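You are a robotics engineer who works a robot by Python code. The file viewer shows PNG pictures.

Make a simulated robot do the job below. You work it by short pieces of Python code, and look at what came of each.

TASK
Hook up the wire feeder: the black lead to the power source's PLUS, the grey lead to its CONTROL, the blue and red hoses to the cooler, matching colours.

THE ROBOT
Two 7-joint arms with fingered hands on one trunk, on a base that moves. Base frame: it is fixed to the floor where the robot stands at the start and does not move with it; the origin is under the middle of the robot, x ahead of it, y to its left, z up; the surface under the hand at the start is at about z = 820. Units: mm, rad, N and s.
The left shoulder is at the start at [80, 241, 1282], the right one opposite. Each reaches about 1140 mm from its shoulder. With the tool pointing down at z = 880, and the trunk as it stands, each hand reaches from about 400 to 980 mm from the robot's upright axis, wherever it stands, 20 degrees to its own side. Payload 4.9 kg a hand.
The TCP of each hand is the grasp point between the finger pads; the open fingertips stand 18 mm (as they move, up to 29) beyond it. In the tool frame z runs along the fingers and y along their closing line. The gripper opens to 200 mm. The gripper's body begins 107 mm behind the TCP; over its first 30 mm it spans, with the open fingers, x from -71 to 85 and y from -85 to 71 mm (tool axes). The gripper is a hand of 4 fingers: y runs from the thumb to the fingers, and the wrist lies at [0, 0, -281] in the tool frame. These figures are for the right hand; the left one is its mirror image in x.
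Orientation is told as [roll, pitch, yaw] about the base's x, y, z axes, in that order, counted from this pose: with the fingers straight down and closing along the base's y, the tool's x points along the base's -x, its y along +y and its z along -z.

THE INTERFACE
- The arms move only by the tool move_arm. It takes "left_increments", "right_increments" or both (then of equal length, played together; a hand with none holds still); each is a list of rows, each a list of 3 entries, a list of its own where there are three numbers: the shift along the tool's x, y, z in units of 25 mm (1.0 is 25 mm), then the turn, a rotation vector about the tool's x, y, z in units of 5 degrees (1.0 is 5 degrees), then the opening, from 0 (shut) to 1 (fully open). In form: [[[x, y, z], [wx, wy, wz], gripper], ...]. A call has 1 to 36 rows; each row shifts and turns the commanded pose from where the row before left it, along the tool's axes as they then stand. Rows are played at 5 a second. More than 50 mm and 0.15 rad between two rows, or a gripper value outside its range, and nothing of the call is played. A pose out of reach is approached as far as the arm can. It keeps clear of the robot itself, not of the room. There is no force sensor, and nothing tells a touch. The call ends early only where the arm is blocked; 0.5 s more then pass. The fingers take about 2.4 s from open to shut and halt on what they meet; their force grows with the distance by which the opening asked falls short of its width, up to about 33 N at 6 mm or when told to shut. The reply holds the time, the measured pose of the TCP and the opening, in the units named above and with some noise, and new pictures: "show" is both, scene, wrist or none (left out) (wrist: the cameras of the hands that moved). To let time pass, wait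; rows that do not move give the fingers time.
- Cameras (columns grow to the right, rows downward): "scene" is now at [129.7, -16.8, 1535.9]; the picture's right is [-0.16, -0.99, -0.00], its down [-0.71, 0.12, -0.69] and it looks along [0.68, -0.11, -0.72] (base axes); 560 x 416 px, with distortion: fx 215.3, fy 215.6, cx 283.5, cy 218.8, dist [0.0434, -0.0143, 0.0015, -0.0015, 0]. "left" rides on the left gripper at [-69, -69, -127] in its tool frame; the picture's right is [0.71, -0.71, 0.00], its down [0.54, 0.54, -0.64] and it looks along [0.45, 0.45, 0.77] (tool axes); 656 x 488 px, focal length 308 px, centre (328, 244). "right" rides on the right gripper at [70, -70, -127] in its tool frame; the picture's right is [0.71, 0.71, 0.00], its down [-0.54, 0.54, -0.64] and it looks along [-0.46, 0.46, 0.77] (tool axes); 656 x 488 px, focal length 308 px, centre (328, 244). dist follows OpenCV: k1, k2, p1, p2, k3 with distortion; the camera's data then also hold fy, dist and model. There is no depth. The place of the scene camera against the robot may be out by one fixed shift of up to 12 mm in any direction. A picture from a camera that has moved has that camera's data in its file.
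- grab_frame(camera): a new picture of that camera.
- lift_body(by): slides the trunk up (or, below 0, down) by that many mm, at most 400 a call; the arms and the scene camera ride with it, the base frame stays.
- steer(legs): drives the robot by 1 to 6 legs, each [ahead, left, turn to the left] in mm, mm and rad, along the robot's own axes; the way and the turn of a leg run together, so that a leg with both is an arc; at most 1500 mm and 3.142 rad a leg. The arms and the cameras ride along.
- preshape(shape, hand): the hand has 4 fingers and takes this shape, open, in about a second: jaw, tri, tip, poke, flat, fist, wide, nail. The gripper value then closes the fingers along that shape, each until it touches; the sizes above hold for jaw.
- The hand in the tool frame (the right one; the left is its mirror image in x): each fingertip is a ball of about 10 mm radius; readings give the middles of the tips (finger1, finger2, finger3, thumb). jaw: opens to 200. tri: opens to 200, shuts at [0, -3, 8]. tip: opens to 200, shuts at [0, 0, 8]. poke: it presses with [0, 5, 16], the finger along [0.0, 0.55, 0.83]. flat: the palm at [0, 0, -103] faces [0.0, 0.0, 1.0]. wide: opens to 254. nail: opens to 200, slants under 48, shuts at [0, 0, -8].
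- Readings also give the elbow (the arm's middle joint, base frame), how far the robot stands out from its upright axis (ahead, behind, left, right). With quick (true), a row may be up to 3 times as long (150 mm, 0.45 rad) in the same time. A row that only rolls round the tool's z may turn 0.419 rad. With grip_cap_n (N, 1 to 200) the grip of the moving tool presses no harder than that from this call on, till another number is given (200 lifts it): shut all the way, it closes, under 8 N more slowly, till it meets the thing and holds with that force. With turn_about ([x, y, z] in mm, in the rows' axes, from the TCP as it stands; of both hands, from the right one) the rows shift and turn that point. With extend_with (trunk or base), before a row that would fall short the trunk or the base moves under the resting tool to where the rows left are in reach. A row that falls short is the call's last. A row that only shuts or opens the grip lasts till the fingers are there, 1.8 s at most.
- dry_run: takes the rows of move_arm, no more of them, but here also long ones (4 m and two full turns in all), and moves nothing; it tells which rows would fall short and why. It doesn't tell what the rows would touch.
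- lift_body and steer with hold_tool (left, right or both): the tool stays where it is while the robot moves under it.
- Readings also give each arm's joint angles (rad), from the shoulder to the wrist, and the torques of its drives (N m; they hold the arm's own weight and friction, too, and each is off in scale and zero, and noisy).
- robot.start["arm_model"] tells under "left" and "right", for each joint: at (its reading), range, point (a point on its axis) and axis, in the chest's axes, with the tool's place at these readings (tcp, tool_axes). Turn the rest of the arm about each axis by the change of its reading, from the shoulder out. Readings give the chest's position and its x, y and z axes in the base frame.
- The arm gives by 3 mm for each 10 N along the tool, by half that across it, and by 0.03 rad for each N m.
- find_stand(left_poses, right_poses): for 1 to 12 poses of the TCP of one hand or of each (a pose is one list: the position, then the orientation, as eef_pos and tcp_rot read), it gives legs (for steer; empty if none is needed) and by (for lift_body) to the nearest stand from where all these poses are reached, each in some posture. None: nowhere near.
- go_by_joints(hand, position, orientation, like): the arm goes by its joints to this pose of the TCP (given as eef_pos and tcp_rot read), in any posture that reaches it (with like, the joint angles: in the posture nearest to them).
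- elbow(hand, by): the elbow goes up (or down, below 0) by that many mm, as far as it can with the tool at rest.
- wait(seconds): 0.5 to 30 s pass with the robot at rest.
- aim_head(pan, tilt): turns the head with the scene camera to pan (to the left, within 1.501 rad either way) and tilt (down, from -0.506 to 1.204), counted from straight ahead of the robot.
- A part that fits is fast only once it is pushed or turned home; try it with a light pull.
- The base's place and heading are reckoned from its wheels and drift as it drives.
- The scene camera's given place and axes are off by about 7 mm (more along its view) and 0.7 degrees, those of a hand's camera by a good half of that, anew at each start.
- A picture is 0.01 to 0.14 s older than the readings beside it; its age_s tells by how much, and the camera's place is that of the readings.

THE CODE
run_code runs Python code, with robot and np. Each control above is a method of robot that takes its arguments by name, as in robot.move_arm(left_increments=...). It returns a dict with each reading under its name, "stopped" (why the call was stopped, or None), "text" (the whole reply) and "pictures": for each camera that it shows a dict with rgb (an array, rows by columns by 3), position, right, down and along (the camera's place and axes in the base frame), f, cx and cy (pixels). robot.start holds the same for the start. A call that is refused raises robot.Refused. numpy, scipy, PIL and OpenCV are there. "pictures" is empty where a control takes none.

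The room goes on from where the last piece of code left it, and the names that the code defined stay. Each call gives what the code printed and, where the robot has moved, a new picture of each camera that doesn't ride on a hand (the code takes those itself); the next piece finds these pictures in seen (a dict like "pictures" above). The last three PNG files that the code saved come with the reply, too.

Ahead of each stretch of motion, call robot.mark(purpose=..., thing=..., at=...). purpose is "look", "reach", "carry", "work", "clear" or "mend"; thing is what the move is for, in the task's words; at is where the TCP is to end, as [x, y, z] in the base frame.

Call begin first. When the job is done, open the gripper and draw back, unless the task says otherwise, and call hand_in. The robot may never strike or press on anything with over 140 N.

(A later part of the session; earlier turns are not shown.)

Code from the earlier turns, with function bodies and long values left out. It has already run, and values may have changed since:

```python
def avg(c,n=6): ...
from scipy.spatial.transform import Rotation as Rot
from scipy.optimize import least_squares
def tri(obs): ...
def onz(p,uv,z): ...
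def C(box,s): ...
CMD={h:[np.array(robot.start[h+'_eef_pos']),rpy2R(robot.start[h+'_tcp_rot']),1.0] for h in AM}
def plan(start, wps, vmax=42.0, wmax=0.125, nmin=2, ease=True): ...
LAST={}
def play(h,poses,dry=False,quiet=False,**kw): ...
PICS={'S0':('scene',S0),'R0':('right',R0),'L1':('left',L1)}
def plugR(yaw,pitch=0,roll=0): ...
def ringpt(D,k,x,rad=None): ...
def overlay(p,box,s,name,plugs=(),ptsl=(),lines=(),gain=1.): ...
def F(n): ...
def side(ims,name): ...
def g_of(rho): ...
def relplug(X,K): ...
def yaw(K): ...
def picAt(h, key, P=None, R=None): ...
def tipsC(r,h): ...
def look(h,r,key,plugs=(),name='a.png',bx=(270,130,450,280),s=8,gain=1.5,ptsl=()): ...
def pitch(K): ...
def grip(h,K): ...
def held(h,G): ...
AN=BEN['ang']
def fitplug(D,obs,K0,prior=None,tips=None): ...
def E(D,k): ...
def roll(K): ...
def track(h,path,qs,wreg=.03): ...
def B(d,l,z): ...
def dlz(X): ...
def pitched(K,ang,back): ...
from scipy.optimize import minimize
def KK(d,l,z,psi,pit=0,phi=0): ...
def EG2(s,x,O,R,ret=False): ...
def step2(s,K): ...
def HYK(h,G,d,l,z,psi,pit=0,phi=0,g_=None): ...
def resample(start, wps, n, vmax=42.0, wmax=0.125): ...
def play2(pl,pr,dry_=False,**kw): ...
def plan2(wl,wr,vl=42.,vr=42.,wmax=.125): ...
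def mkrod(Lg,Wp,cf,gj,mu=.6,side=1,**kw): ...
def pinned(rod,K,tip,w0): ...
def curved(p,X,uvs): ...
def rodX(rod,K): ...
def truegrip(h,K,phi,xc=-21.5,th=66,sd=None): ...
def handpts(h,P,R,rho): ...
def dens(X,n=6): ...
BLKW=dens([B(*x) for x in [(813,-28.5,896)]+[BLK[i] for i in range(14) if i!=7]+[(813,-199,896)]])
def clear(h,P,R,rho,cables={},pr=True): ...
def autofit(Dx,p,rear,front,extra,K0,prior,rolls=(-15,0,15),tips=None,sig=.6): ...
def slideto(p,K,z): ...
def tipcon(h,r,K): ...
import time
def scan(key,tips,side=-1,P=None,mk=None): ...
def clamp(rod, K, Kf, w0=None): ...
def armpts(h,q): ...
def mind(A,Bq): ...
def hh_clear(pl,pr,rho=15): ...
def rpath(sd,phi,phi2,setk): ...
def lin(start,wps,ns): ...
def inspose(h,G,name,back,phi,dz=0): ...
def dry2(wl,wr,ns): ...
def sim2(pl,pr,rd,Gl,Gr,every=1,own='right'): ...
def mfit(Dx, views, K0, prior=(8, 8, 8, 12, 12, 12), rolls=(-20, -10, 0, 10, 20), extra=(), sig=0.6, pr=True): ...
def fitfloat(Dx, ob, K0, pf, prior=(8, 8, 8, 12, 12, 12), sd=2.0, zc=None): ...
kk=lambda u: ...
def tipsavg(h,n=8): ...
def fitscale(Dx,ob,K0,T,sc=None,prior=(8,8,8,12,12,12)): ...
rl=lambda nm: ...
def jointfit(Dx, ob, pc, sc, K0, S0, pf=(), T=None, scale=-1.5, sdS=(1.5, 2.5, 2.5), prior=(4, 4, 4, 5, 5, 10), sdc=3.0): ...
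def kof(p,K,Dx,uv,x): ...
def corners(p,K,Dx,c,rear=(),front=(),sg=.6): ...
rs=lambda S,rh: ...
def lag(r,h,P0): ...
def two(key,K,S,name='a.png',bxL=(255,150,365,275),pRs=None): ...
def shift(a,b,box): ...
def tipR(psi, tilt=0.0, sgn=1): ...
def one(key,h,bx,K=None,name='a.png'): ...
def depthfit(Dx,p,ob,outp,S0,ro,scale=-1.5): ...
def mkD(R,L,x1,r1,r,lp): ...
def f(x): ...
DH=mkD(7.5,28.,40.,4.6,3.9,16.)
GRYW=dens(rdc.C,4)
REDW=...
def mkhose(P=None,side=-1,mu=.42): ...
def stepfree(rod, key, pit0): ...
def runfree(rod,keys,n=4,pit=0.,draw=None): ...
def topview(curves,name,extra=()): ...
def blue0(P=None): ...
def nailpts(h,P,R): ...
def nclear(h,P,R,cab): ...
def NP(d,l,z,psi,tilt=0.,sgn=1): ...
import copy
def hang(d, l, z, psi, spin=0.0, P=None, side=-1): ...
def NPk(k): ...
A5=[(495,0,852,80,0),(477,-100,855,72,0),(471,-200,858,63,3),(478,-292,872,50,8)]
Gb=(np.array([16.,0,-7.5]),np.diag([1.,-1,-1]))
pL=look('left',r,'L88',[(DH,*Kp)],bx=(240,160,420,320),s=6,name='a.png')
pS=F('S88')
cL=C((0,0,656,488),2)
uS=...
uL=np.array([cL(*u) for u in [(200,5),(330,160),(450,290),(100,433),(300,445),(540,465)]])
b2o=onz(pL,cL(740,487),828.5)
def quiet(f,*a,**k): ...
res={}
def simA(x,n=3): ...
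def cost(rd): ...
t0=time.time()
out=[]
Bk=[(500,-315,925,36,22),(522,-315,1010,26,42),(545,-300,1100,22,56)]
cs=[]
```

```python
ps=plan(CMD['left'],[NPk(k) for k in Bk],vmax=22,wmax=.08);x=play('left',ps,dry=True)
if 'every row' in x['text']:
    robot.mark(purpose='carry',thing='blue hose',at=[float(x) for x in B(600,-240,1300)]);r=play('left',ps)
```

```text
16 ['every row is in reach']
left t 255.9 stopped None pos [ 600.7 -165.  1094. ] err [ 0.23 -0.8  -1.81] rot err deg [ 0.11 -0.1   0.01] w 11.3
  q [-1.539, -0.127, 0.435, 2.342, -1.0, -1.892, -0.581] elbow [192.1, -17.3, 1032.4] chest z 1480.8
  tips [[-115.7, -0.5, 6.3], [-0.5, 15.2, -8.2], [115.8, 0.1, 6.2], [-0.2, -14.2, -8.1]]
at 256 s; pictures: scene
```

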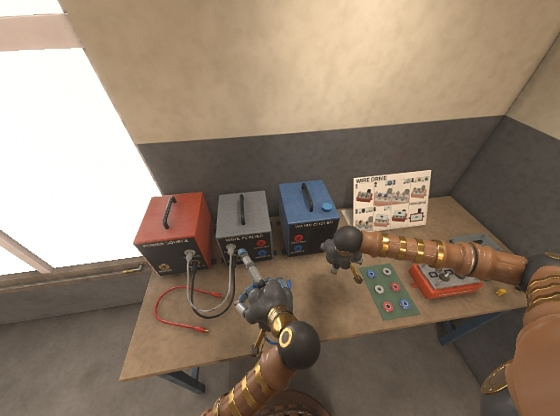

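```python
Kp=pitched(held('left',Gb),18,16)
pL=look('left',r,'L89',[(DH,*Kp)],bx=(240,160,420,320),s=6,name=None)
PICS['S89']=('scene',avg('scene',4));PICS['R89']=('right',avg('right',3));overlay(F('S89'),(150,200,390,380),6,'b.png')
overlay(pL,(0,0,656,488),2,'a.png',[(DH,*Kp)],gain=1.3);overlay(picAt('right','R89'),(0,0,656,488),2,'c.png')
```

```text
cam-derived err [-0.43 -0.54 -2.09]
at 256 s; pictures: b.png, a.png, c.png
```

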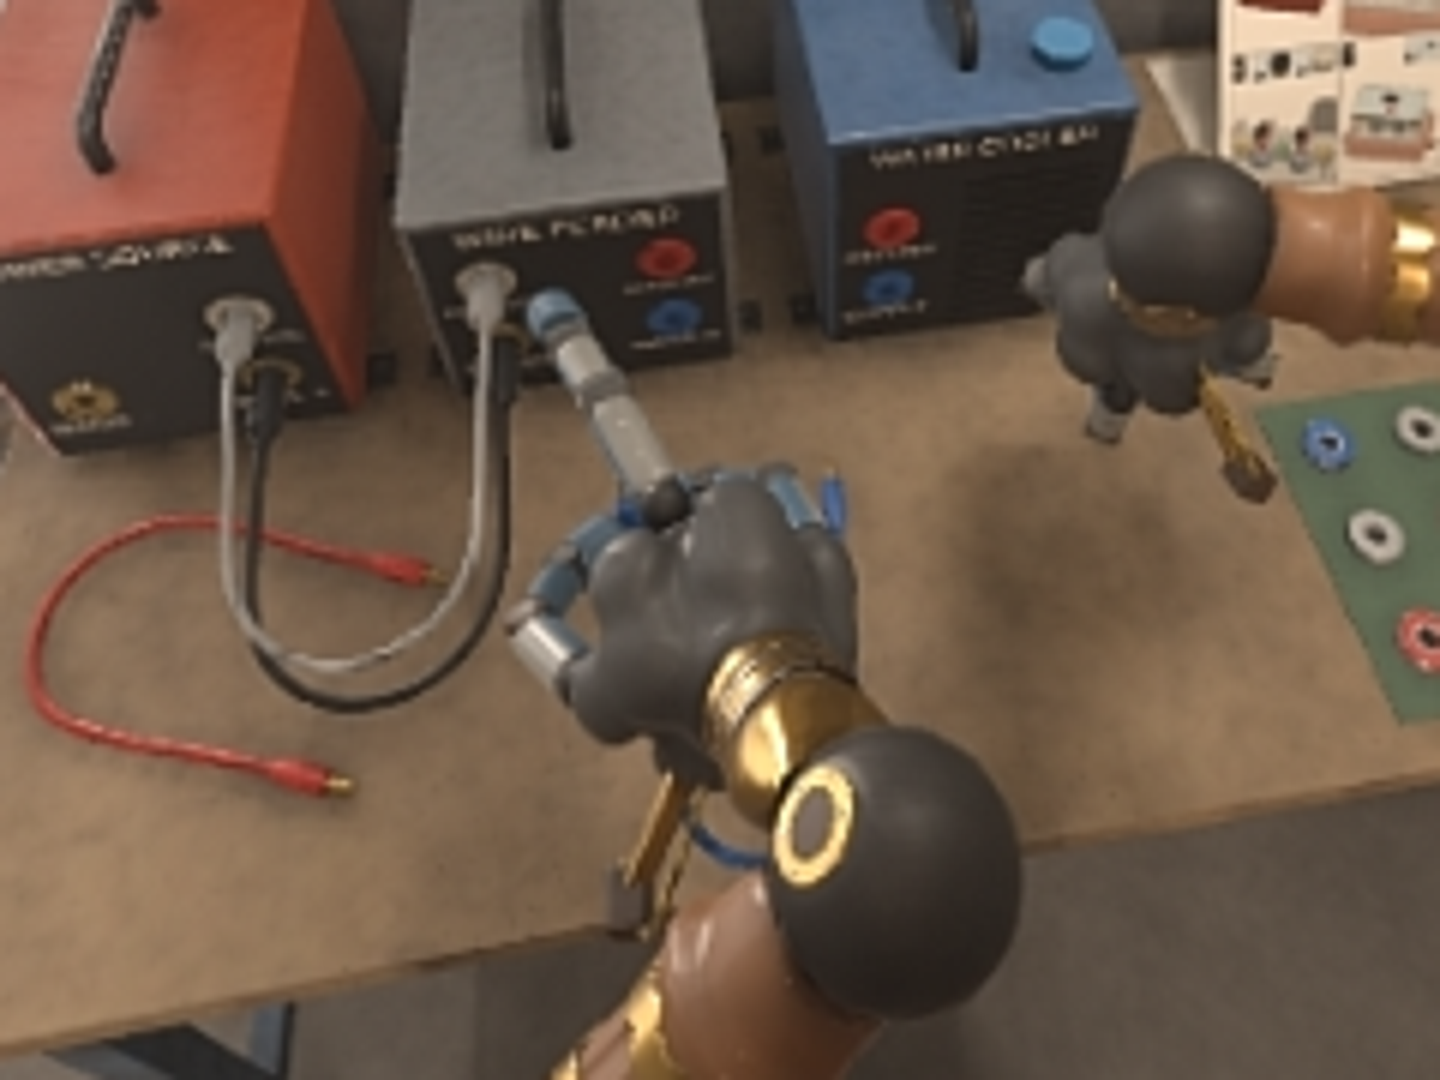

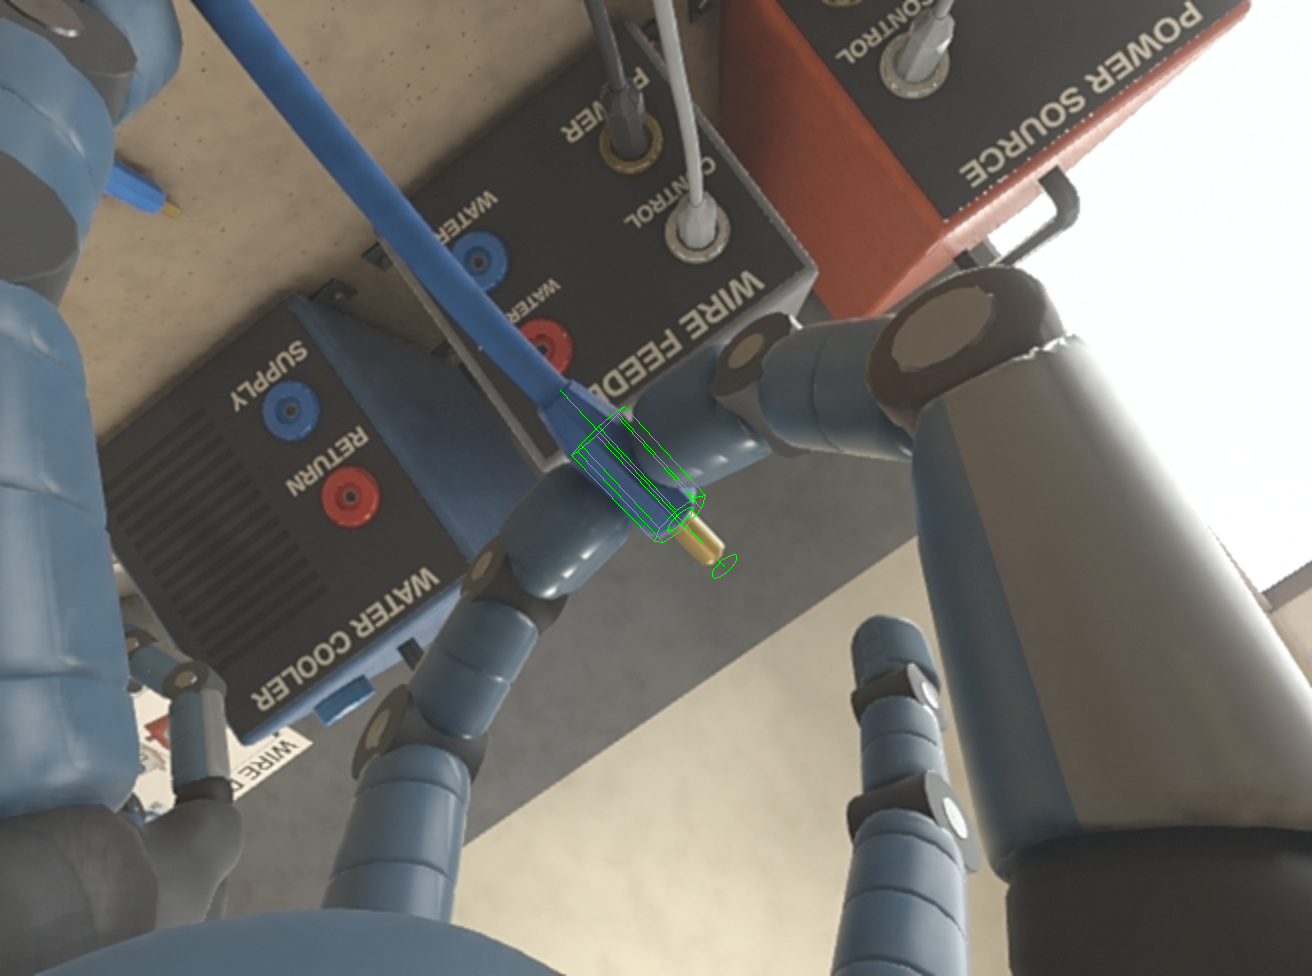

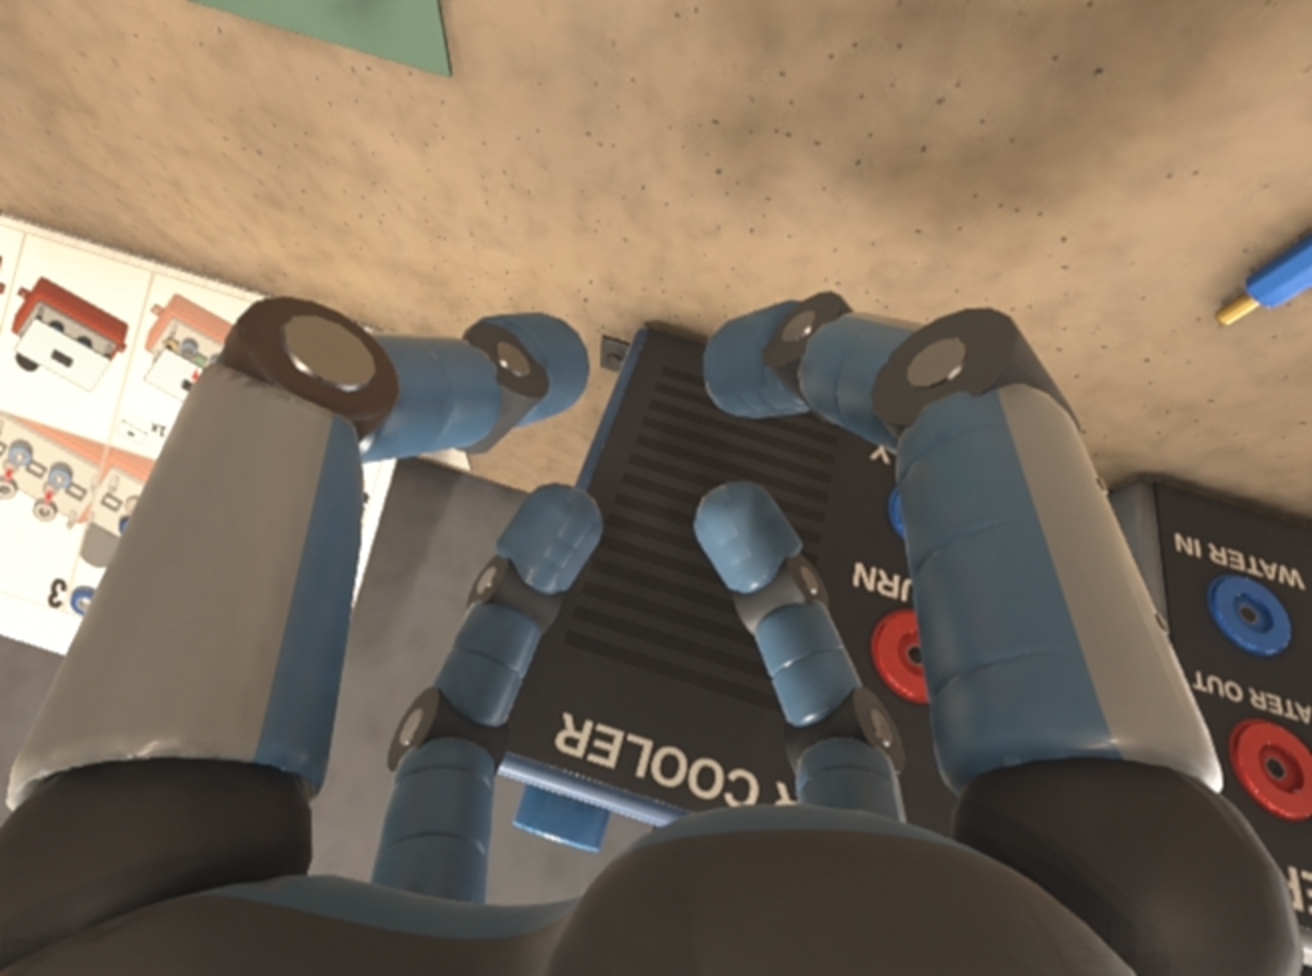

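```python
pS=F('S89');pR=picAt('right','R89');cS=C((150,200,390,380),6)
tip,e1=tri([(pL,cL(181,215)),(pR,cL(1219,320))]);shd,e2=tri([(pL,cL(160,203)),(pR,cL(1258,297))]);print(dlz(tip),e1,dlz(shd),e2)
side([overlay(pL,(40,70,110,125),12,None,gain=1.3),overlay(pR,(595,108,656,170),12,None,gain=1.1)],'a.png')
c=C((255,180,375,295),9);overlay(pL,(255,180,375,295),9,'b.png',gain=1.8)
```

```text
[ 710.01 -435.31  829.01] [2.2379868061181782, 2.2379868061180215] [ 695.3  -433.84  830.22] [2.4298100623917573, 2.429810062391834]
at 256 s; pictures: a.png, b.png
```

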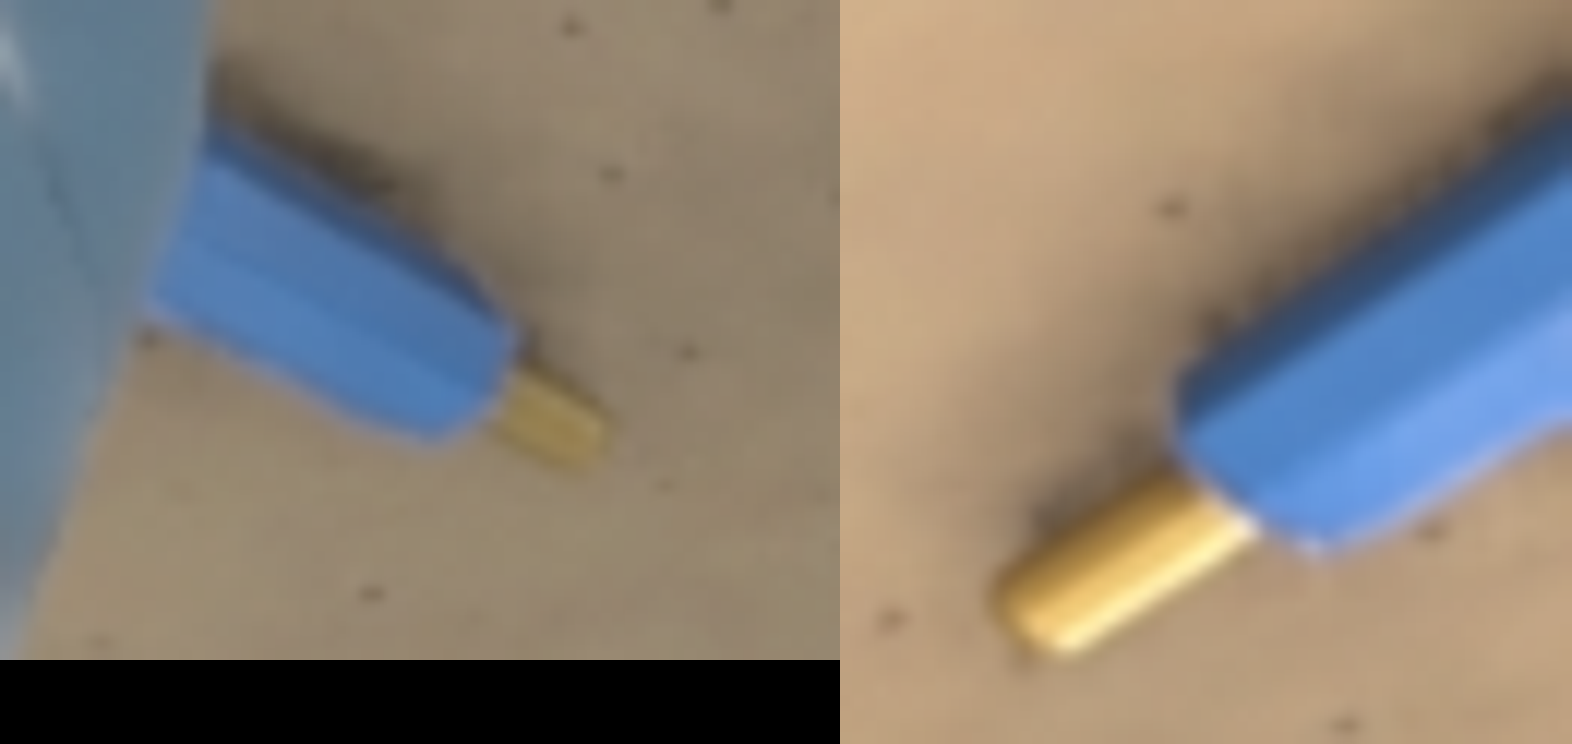

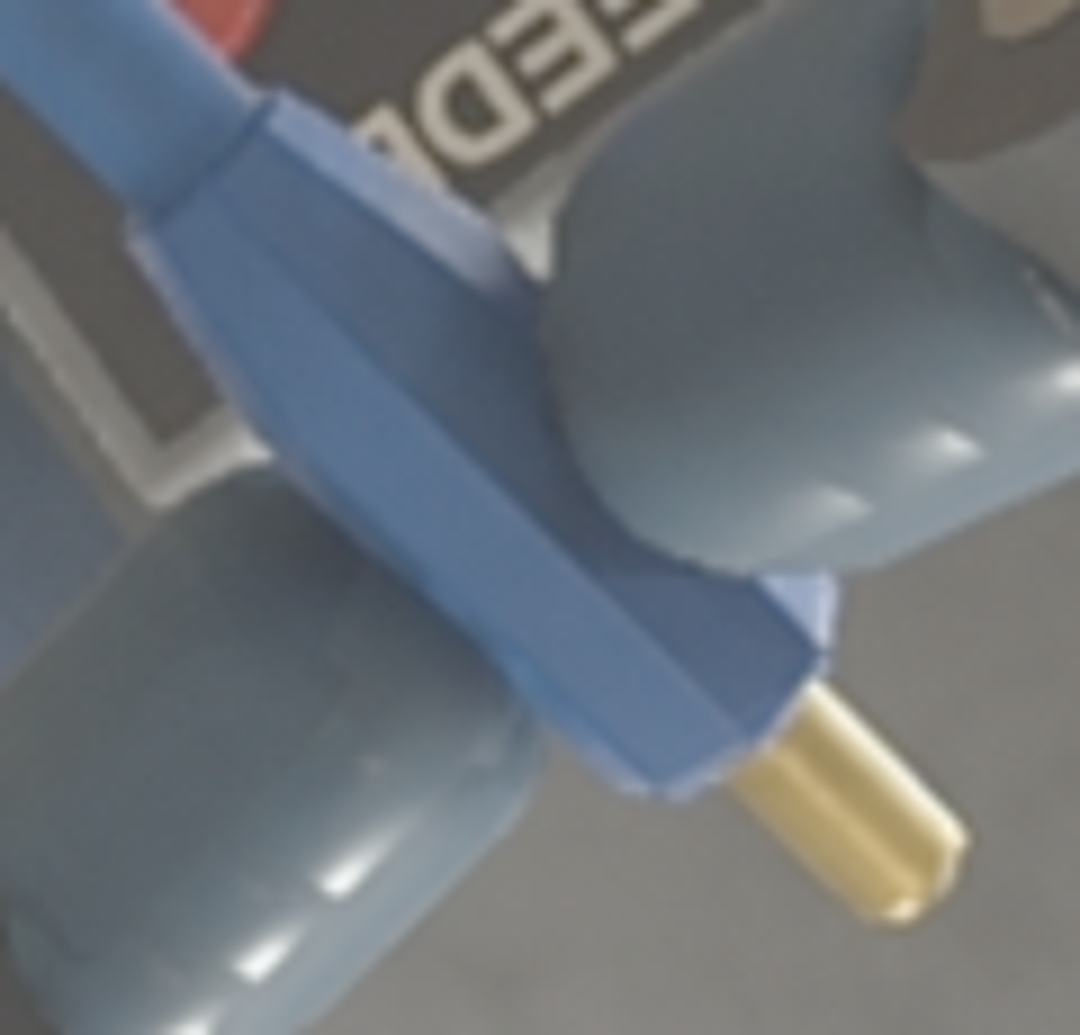

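```python
ob=corners(pL,pitched(held('left',Gb),11,16),DH,c,[(255,425),(490,300)],[(665,797),(745,745),(818,660),(835,585)])
K0=pitched(held('left',Gb),11,16);K0=(K0[0]-K0[1][:,0]*1.-CMD['left'][1][:,1]*0,K0[1])
ob=[(pL,ringpt(DH,6,-40,4.6),c(128,232),.6),(pL,ringpt(DH,2,-40,4.6),c(283,92),.6),(pL,ringpt(DH,7,0),c(668,797),.6),(pL,ringpt(DH,0,0),c(745,748),.6),(pL,ringpt(DH,1,0),c(820,660),.6),(pL,ringpt(DH,1,-28),c(490,302),.8),(pL,np.array([16.,0,0]),c(928,875),.7),(pL,E(DH,6),c(300,490),.3),(pL,E(DH,6),c(590,765),.3),(pL,E(DH,0),c(400,395),.3),(pL,E(DH,0),c(700,700),.3)]
Kb3=fitplug(DH,ob,K0,prior=[3,.7,3,6,10,6]);Gb=grip('left',Kb3);print(Gb,dlz(Kb3[0]),yaw(Kb3)-AN,pitch(Kb3),roll(Kb3),relplug(tipsC(r,'left'),Kb3).round(1))
uS=np.array([cS(*u) for u in [(692,825),(722,850),(762,860)]]);uL=np.array([cL(*u) for u in [(218,5),(335,160),(455,290)]])
w0=out[4].w.copy()
def fitP(x,ret=False):
    global w0
    rd=mkhose([x[0],.1,x[1],1.1]);K=(Kb3[0],Kb3[1]@Rot.from_rotvec(np.radians([x[4],x[2],x[3]])).as_matrix());pinned(rd,K,tip,w0);Kf=rodX(rd,K)
    e=np.r_[curved(pS,dens(rd.X,3),uS)/.7,curved(pL,dens(rd.X,3),uL)/3,(yaw(Kf)-AN+6)/2,(pitch(Kf)+3)/2,(Kf[0][2]-828.5)/2,x[2:5]/2.5,(x[1]-1)/.15]
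    if ret: return rd,K,Kf,e
    return e
rdx=copy.deepcopy(out[4]);rdx.mu=.5;quiet(runfree,rdx,[k[:3]+(k[3]-4,) for k in A5[-1:]+Bk],n=4,pit=20);w0=rdx.w.copy()
s_=least_squares(fitP,[.2,1.05,0,0,0],x_scale=[.02,.05,2,2,2],diff_step=None,jac=lambda x:np.array([(fitP(x+d_)-fitP(x-d_))/(2*d_.sum()) for d_ in np.diag([.004,.01,.5,.5,.5])]).T,max_nfev=8)
rdf,K,Kf,e=fitP(s_.x,True);print(s_.x.round(3),e.round(1),rdf.M.round(3),rdf.Fy,'N',rdf.prev[1].sum(),dlz(Kf[0]),yaw(Kf)-AN,pitch(Kf),roll(Kf))
overlay(pS,(150,200,390,380),6,'b.png',lines=list(zip(rdf.X[:-1],rdf.X[1:])))
```

```text
fit d [ 0.5  -3.02 -2.66  2.78  4.18 -4.43] sd [0.28 0.36 0.57 0.74 1.07 0.65] res [-0.5 -0.5 -1.3 -0.5 -0.   2.1  2.8  1.7  2.5  0.9 -2.8 -1.9 -3.1 -0.5 -1.3 -0.5  0.7 -0.7] yaw,pitch 25.8 62.4
(array([15.73,  3.02, -7.85]), array([[ 0.99,  0.07, -0.12],
       [ 0.08, -1.  ,  0.05],
       [-0.12, -0.06, -0.99]])) [ 554.02 -299.61 1113.23] 12.631390648354525 62.39146113077966 11.262033567213763 [[-132.1   -6.4    1.6]
 [ -15.1  -13.2    2.9]
 [  97.2    9.   -26.1]
 [ -17.    16.1    1.3]]
[ 0.17  0.92 -2.65  2.63 -0.57] [-1.  -1.1  1.4  0.8 -0.3  0.7 -0.6  1.3 -0.1 -1.1  1.1 -0.2 -0.6] [ 0.01 -0.01 -0.01] [-0.03  0.03 -0.29] N 0.3085624714406654 [ 698.12 -433.81  828.22] -7.228751280372674 -0.44452087174609695 54.04197207527719
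at 256 s; pictures: b.png
```

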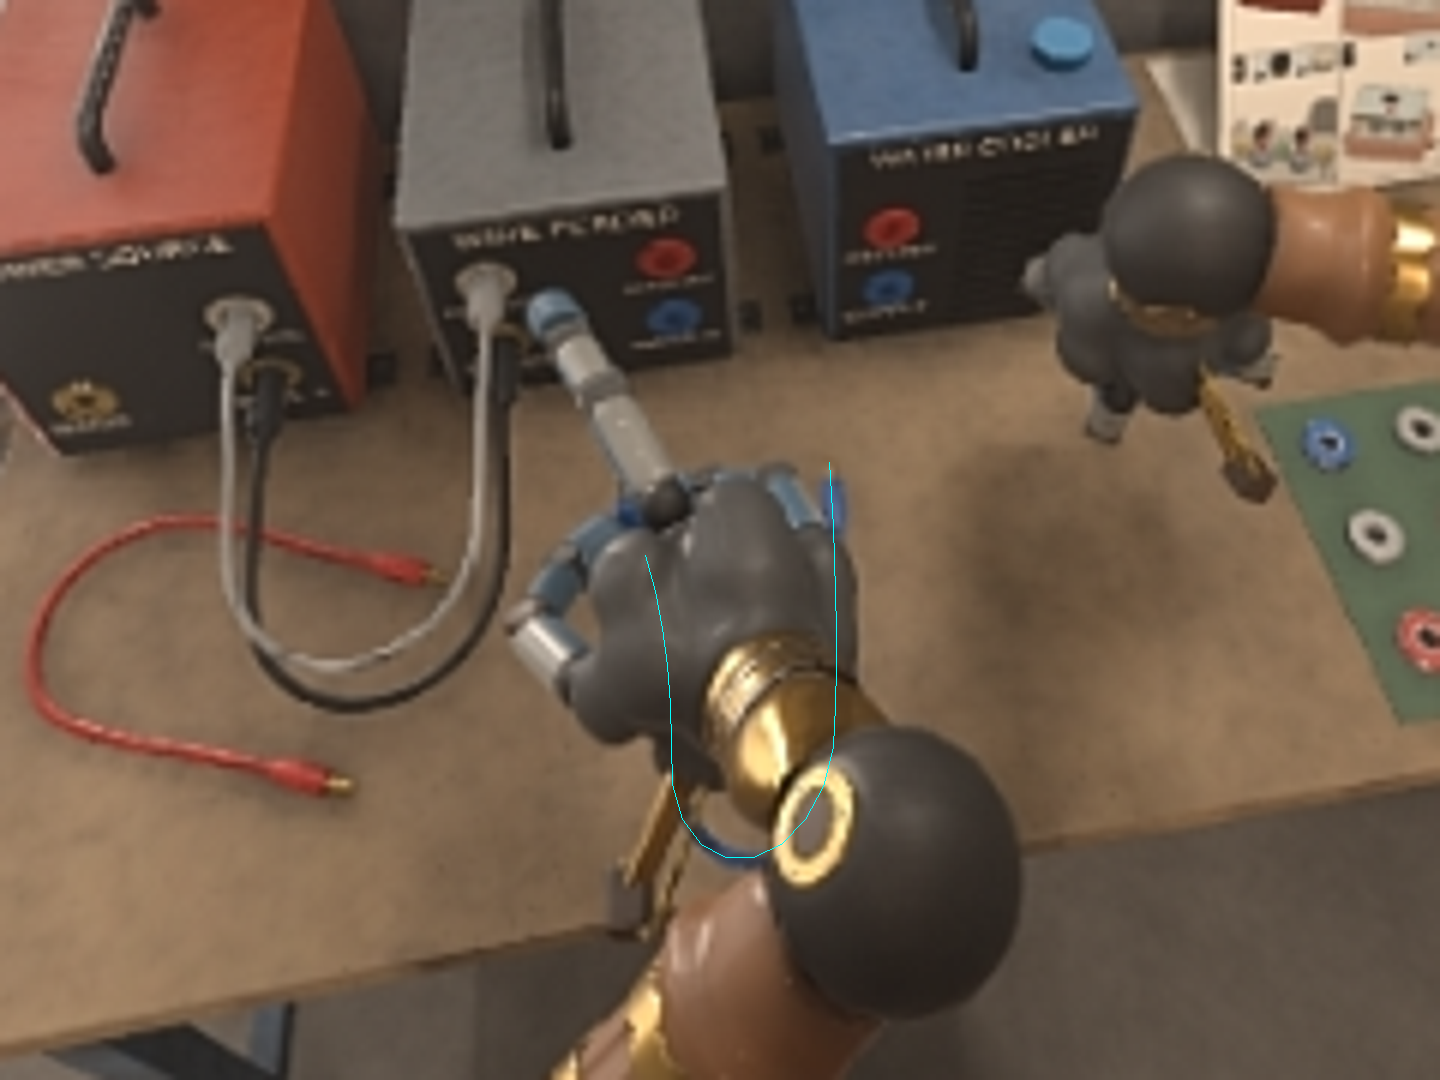

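```python
PH=[.17,.1,.92,1.1];Gb=(np.array([15.7,1.,-9.]),Gb[1]@Rot.from_rotvec(np.radians([0,-2,2.])).as_matrix())
def NK(k): w=NPk(k);return w[0]+w[1]@Gb[0],w[1]@Gb[1]
def runN(rod,keys,n=4):
    for k0,k1 in zip(keys[:-1],keys[1:]):
        mb=1e9
        for t in np.linspace(0,1,n+1)[1:]:
            K=NK(np.array(k0)*(1-t)+np.array(k1)*t);rod.step(K);mb=min(mb,mind(dens(rod.X,3),np.r_[BLKW,GRYW])-8.5)
        Kf=rodX(rod,K);print(k1,'free',dlz(Kf[0]).round(),'head %.0f pitch %.0f roll %.0f'%(yaw(Kf)-AN,pitch(Kf),roll(Kf)),'M',rod.M.round(3),'N %.2f loops %.0f'%(rod.prev[1].sum(),mb))
    return Kf
qr=np.array(LAST['r']['right_joint angles']);ql=np.array(LAST['r']['left_joint angles'])
def freed(rd):
    rd=copy.deepcopy(rd);rd.mu=.45;X,Nf,M,_=rd.EG(rd.w.ravel(),*( (lambda K:(K[0]/1000,K[1]))(K)),True);rd.prev=(X,Nf);return rd
for Ck in ([(575,-290,1200,24,55),(610,-285,1280,28,54),(630,-280,1325,30,52)],[(575,-290,1200,22,52),(625,-290,1270,22,46),(655,-290,1305,22,42)]):
    rd=freed(rdf);Kf=runN(rd,[Bk[-1]]+Ck);wl=NPk(Ck[-1]);tl=track('left',[x[:2] for x in lin(CMD['left'],[NPk(k) for k in Ck],[3]*3)],ql)[-1];print(' left',tl[0].round(2),round(tl[1],2),dlz(tl[3]).round())
    for phi in (20,35,50):
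        Pt,Rt=truegrip('right',Kf,phi,xc=-17,th=68,sd='R');t_r=track('right',[x[:2] for x in lin(CMD['right'],[(Pt,Rt,0)],[6])],qr)[-1]
        Xh,rh=handpts('right',Pt,Rt,21);Xn,rn=nailpts('left',*wl[:2]);print('  phi',phi,t_r[0].round(2),round(t_r[1],2),dlz(t_r[3]).round(),'arms %.0f hands %.0f arm-lhand %.0f'%(mind(armpts('left',tl[0]),armpts('right',t_r[0]))-110,(np.linalg.norm(Xh[:,None]-Xn[None],axis=2)-rh[:,None]-rn[None]).min(),mind(armpts('right',t_r[0]),Xn)-70),'arm-hose %.0f'%(mind(armpts('right',t_r[0]),rd.X)-50),end=' ');clear('right',Pt,Rt,21,{'hose':dens(rd.X[:20],3),'grey':GRYW})
```

```text
(575, -290, 1200, 24, 55) free [ 683. -480.  829.] head -44 pitch -14 roll 84 M [ 0.01 -0.03 -0.  ] N 0.07 loops 147
(610, -285, 1280, 28, 54) free [ 664. -450.  833.] head -51 pitch -37 roll 84 M [ 0.01 -0.03 -0.01] N 0.02 loops 141
(630, -280, 1325, 30, 52) free [ 667. -408.  848.] head -46 pitch -49 roll 85 M [ 0.01 -0.03 -0.01] N 0.00 loops 138
 left [-1.55  0.69  0.84  2.35 -1.37 -1.7  -1.38] 0.21 [ 205. -392. 1154.]
  phi 20 [ 0.64  0.96 -1.99  1.89  0.5  -1.55  0.2 ] 0.46 [ 476. -752. 1212.] arms 144 hands 42 arm-lhand 26 arm-hose 35 {'bench': 18.9, 'box': 111.7, 'hose': 9.5, 'grey': 119.1, 'black': 114.7}
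  phi 35 [ 0.74  0.88 -2.01  1.94  0.33 -1.55  0.39] 0.46 [ 439. -764. 1181.] arms 147 hands 58 arm-lhand 42 arm-hose 46 {'bench': 17.3, 'box': 121.0, 'hose': 8.1, 'grey': 127.3, 'black': 123.0}
  phi 50 [ 0.83  0.78 -2.05  1.97  0.14 -1.54  0.57] 0.47 [ 398. -766. 1151.] arms 149 hands 78 arm-lhand 62 arm-hose 55 {'bench': 16.9, 'box': 128.6, 'hose': 6.3, 'grey': 136.4, 'black': 133.8}
(575, -290, 1200, 22, 52) free [ 684. -477.  829.] head -42 pitch -15 roll 84 M [ 0.01 -0.03 -0.  ] N 0.07 loops 152
(625, -290, 1270, 22, 46) free [ 666. -458.  833.] head -50 pitch -36 roll 83 M [ 0.01 -0.04 -0.01] N 0.03 loops 147
(655, -290, 1305, 22, 42) free [ 660. -430.  837.] head -51 pitch -49 roll 83 M [ 0.01 -0.04 -0.01] N 0.00 loops 144
 left [-1.55  0.86  0.99  2.33 -1.25 -1.68 -1.6 ] 0.24 [ 212. -439. 1207.]
  phi 20 [ 0.68  0.93 -2.    1.89  0.48 -1.58  0.26] 0.43 [ 462. -760. 1201.] arms 127 hands 49 arm-lhand 33 arm-hose 37 {'bench': 8.2, 'box': 114.6, 'hose': 9.3, 'grey': 137.6, 'black': 135.1}
  phi 35 [ 0.78  0.85 -2.03  1.93  0.29 -1.58  0.45] 0.43 [ 424. -769. 1172.] arms 128 hands 65 arm-lhand 49 arm-hose 48 {'bench': 6.5, 'box': 127.7, 'hose': 7.8, 'grey': 147.1, 'black': 143.7}
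  phi 50 [ 0.87  0.76 -2.07  1.96  0.1  -1.57  0.63] 0.43 [ 384. -768. 1143.] arms 126 hands 86 arm-lhand 70 arm-hose 56 {'bench': 6.1, 'box': 133.4, 'hose': 6.0, 'grey': 156.0, 'black': 154.3}
at 256 s; pictures: none, as the robot has not moved
```

```python
Ck=[(575,-290,1200,24,55),(612,-285,1280,28,53),(636,-280,1328,30,50)]
rd=freed(rdf);Kf=runN(rd,[Bk[-1]]+Ck);rdB=rd
Pt,Rt=truegrip('right',Kf,48,xc=-17,th=68,sd='R');Rk=plugR(yaw(Kf),pitch(Kf),48);g21=g_of(21)
wpre=(Pt+Rk@[-18,0,45],Rt,g21)
dry2([NPk(k) for k in Ck]+[NPk(Ck[-1])]*2,[CMD['right']]*3+[wpre,(Pt,Rt,g21)],[4,4,4,6,3])
ps=plan(CMD['left'],[NPk(k) for k in Ck],vmax=20,wmax=.08);a,b=ps[-3],ps[-1];ps=ps[:-2]+lin(a,[b],[4]);x=play('left',ps,dry=True)
if 'every row' in x['text']: r=play('left',ps)
```

```text
(575, -290, 1200, 24, 55) free [ 683. -480.  829.] head -44 pitch -14 roll 84 M [ 0.01 -0.03 -0.  ] N 0.07 loops 147
(612, -285, 1280, 28, 53) free [ 664. -450.  833.] head -51 pitch -37 roll 84 M [ 0.01 -0.03 -0.01] N 0.02 loops 142
(636, -280, 1328, 30, 50) free [ 671. -409.  852.] head -45 pitch -49 roll 85 M [ 0.01 -0.03 -0.01] N 0.00 loops 140
[ 4  8 12 18 21] every row is in reach
left fingertips at the last pose, as now bent (base frame): [[632.0, -172.0, 1230.0], [689.0, -140.0, 1328.0], [740.0, -70.0, 1408.0], [668.0, -118.0, 1328.0]]
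right fingertips at the last pose, as now bent (base frame): [[708.0, -223.0, 851.0], [748.0, -209.0, 874.0], [760.0, -255.0, 880.0], [720.0, -269.0, 857.0]]
16 ['every row is in reach']
left t 260.0 stopped None pos [ 683.5 -124.1 1323.3] err [-0.15 -0.42  0.12] rot err deg [0.04 0.01 0.08] w 11.3
  q [-1.452, 0.675, 0.737, 2.347, -1.34, -1.789, -1.398] elbow [309.7, -318.1, 1151.2] chest z 1480.9
  tips [[-115.7, -0.5, 6.3], [-0.5, 15.2, -8.2], [115.8, 0.1, 6.2], [-0.2, -14.2, -8.1]]
at 260 s; pictures: scene
```

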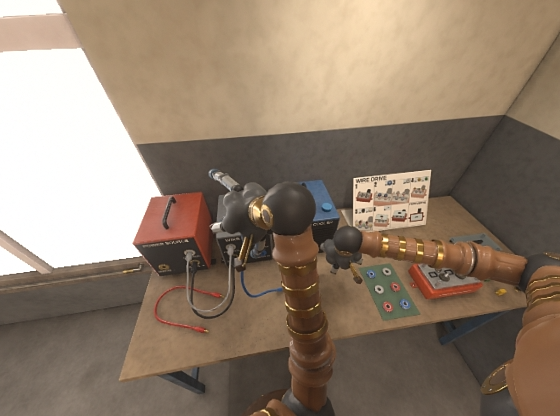

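```python
r=LAST['r'];pL=look('left',r,'L90',name=None)
PICS['S90']=('scene',avg('scene',4));PICS['R90']=('right',avg('right',3));pR=picAt('right','R90');pS=F('S90');lines=list(zip(rdB.X[:-1],rdB.X[1:]))
overlay(pS,(150,160,390,340),6,'b.png',lines=lines)
overlay(pL,(0,0,656,488),2,'a.png',[(DH,*held('left',Gb))],lines=lines,gain=1.3);overlay(pR,(0,0,656,488),2,'c.png',[(DH,*Kf)],lines=lines)
```

```text
cam-derived err [ 0.2  -0.23 -1.01]
at 260 s; pictures: b.png, a.png, c.png
```

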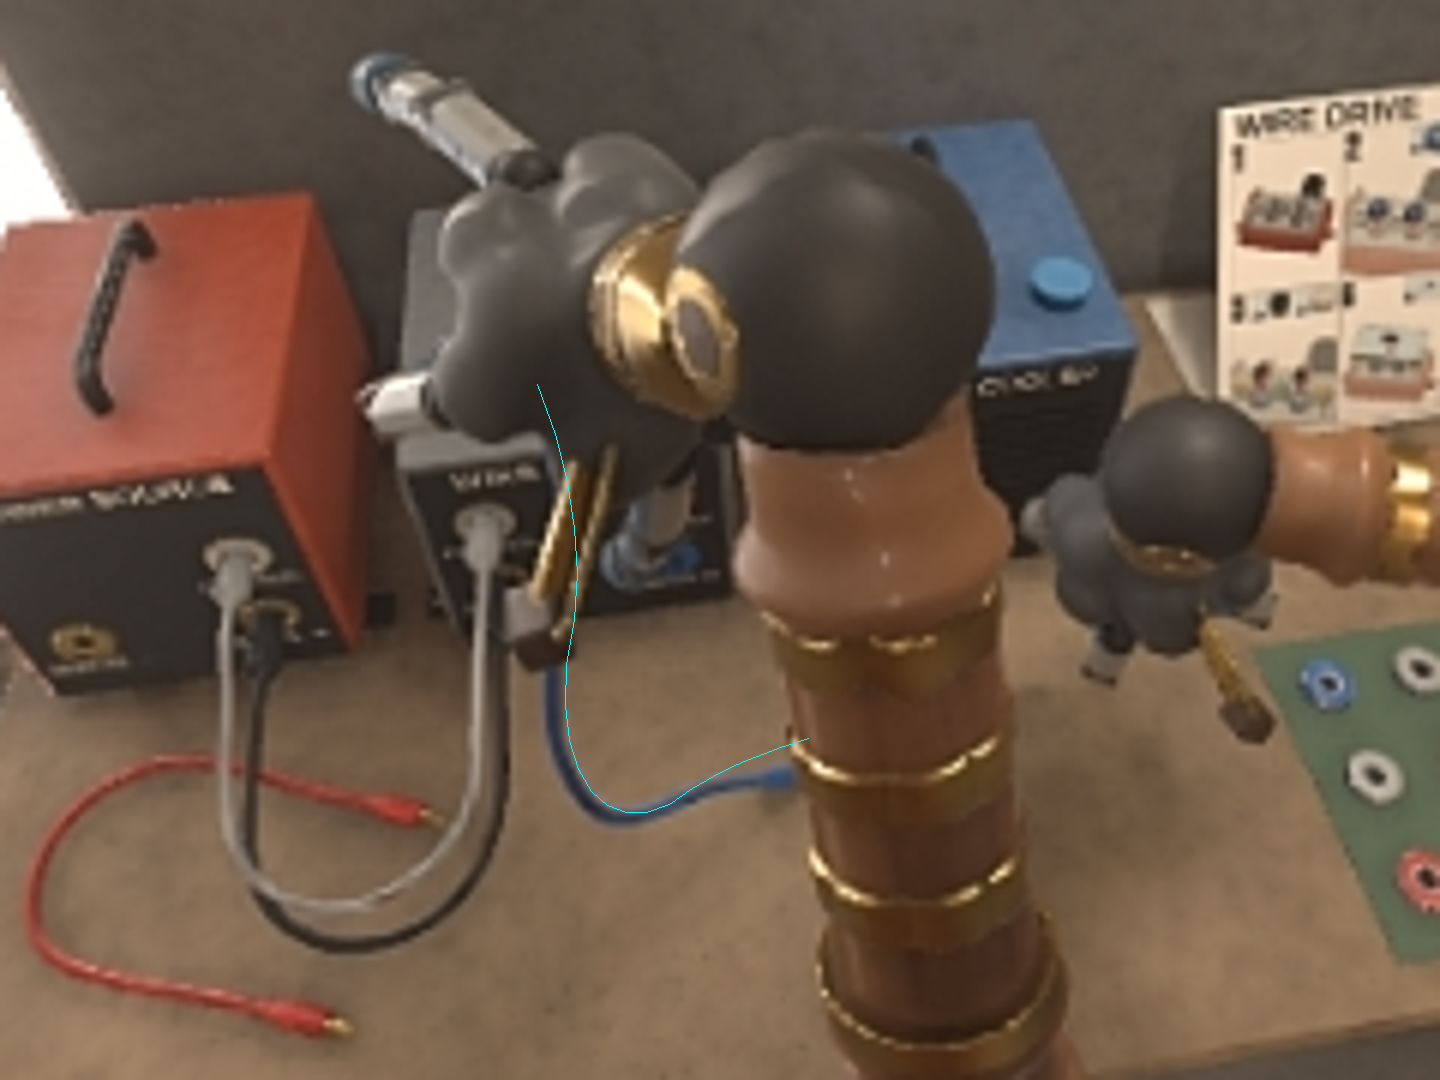

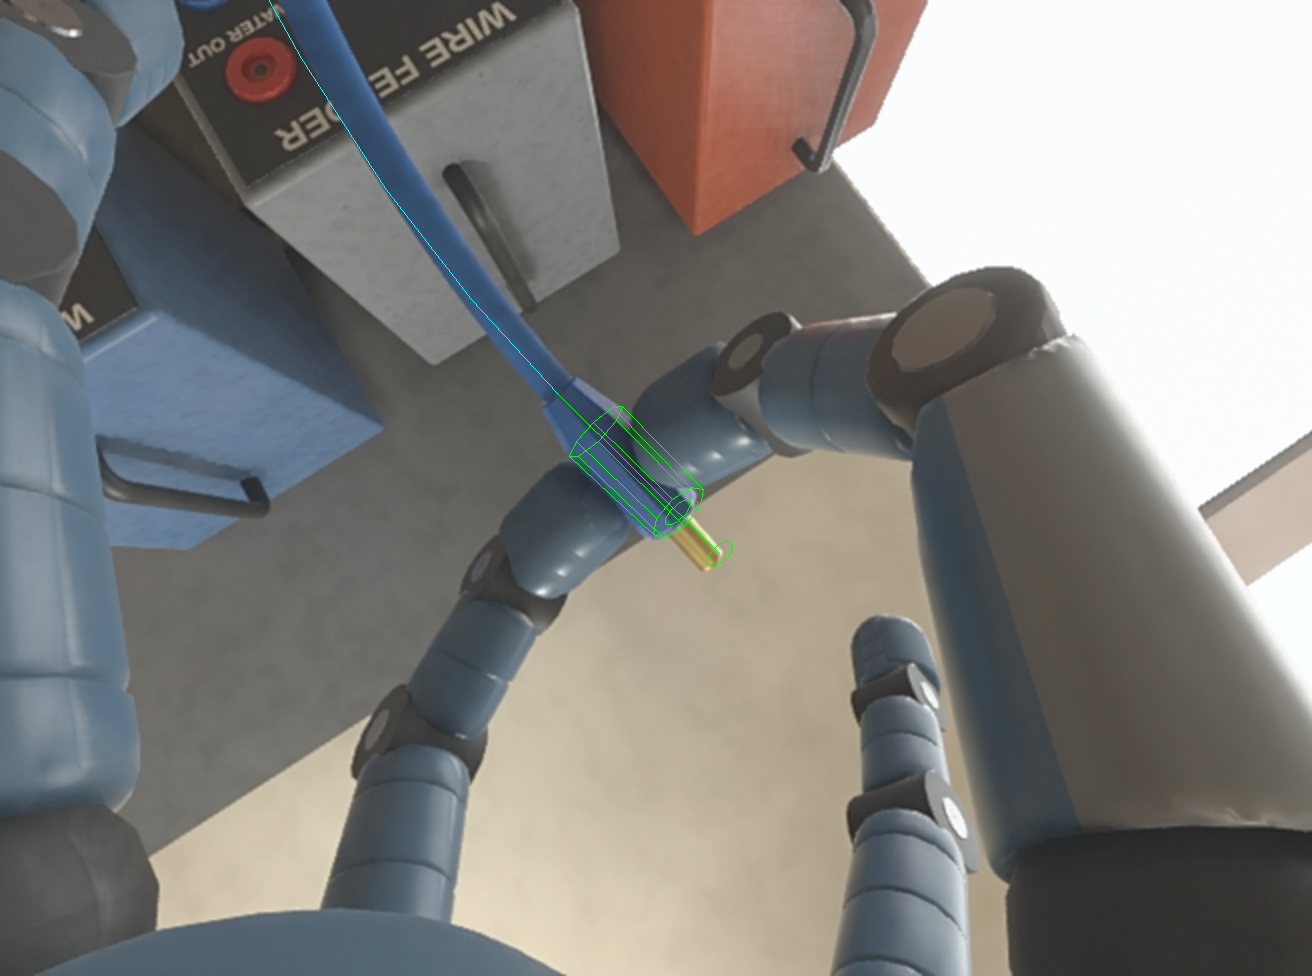

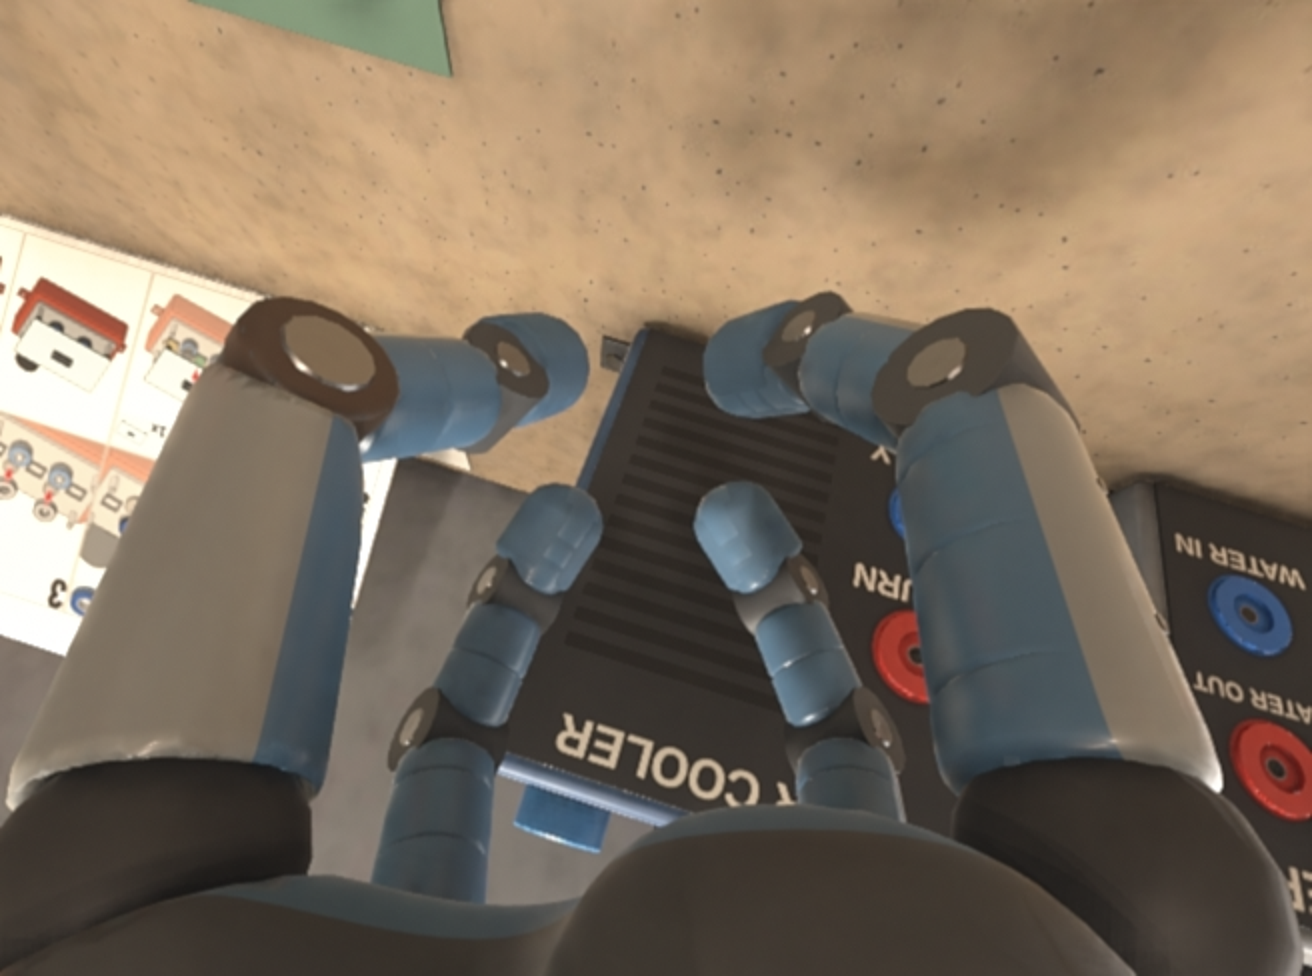

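```python
cS=C((150,160,390,340),6)
uS=np.array([cS(*u) for u in [(552,690),(556,750),(578,800),(615,820),(660,810),(715,788),(780,778)]]);uL=np.array([cL(*u) for u in [(305,5),(372,135),(450,258),(520,352)]])
Kh=held('left',Gb);w0=rdB.w.copy()
def fitH(x,ret=False,extra=None):
    rd=mkhose([x[0],.1,x[1],1.1],mu=0.);K=(Kh[0],Kh[1]@Rot.from_rotvec(np.radians([x[4],x[2],x[3]])).as_matrix());K=(K[0]+(K[1][:,0]-Kh[1][:,0])*16,K[1]);rd.w=w0.copy()
    rd.prev=(rdB.X/1000,np.zeros(25));rd.w=minimize(rd.EG,rd.w.ravel(),args=(K[0]/1000,K[1]),jac=True,method='L-BFGS-B',options=dict(maxiter=800,maxcor=30,ftol=1e-13,gtol=1e-7)).x.reshape(-1,3)
    X,Nf,rd.M,_=rd.EG(rd.w.ravel(),K[0]/1000,K[1],True);rd.X=X*1000;rd.prev=(X,Nf);Kf=rodX(rd,K)
    e=np.r_[curved(pS,dens(rd.X,3),uS)/.8,curved(pL,dens(rd.X,3),uL)/3,x[2]/8,x[3:5]/4,(x[1]-.92)/.1,(x[0]-.17)/.02,extra(rd,Kf) if extra else []]
    return (rd,K,Kf,e) if ret else e
def fitHang(x0,extra=None):
    f=lambda x:fitH(x,extra=extra)
    s_=least_squares(f,x0,x_scale=[.02,.05,2,2,2],jac=lambda x:np.array([(f(x+d_)-f(x-d_))/(2*d_.sum()) for d_ in np.diag([.003,.01,.5,.5,.5])]).T,max_nfev=8)
    rd,K,Kf,e=fitH(s_.x,True,extra);print(s_.x.round(3),e.round(1),rd.M.round(3),'N %.2f'%rd.prev[1].sum(),dlz(Kf[0]).round(),'head %.0f pitch %.0f roll %.0f'%(yaw(Kf)-AN,pitch(Kf),roll(Kf)));return s_.x,rd,K,Kf
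xh,rdH,K,Kf=fitHang([.17,.92,-5,0,0])
overlay(pS,(150,160,390,340),6,'b.png',lines=list(zip(rdH.X[:-1],rdH.X[1:])))
```

```text
[ 0.16  0.92  0.76 -3.74 -1.59] [-0.1  0.   0.4  0.3  0.1 -0.   0.3  1.  -0.2 -0.9 -1.3  0.1 -0.9 -0.4  0.  -0.5] [ 0.01 -0.03 -0.  ] N 0.00 [ 652. -393.  838.] head -49 pitch -54 roll 86
at 260 s; pictures: b.png
```

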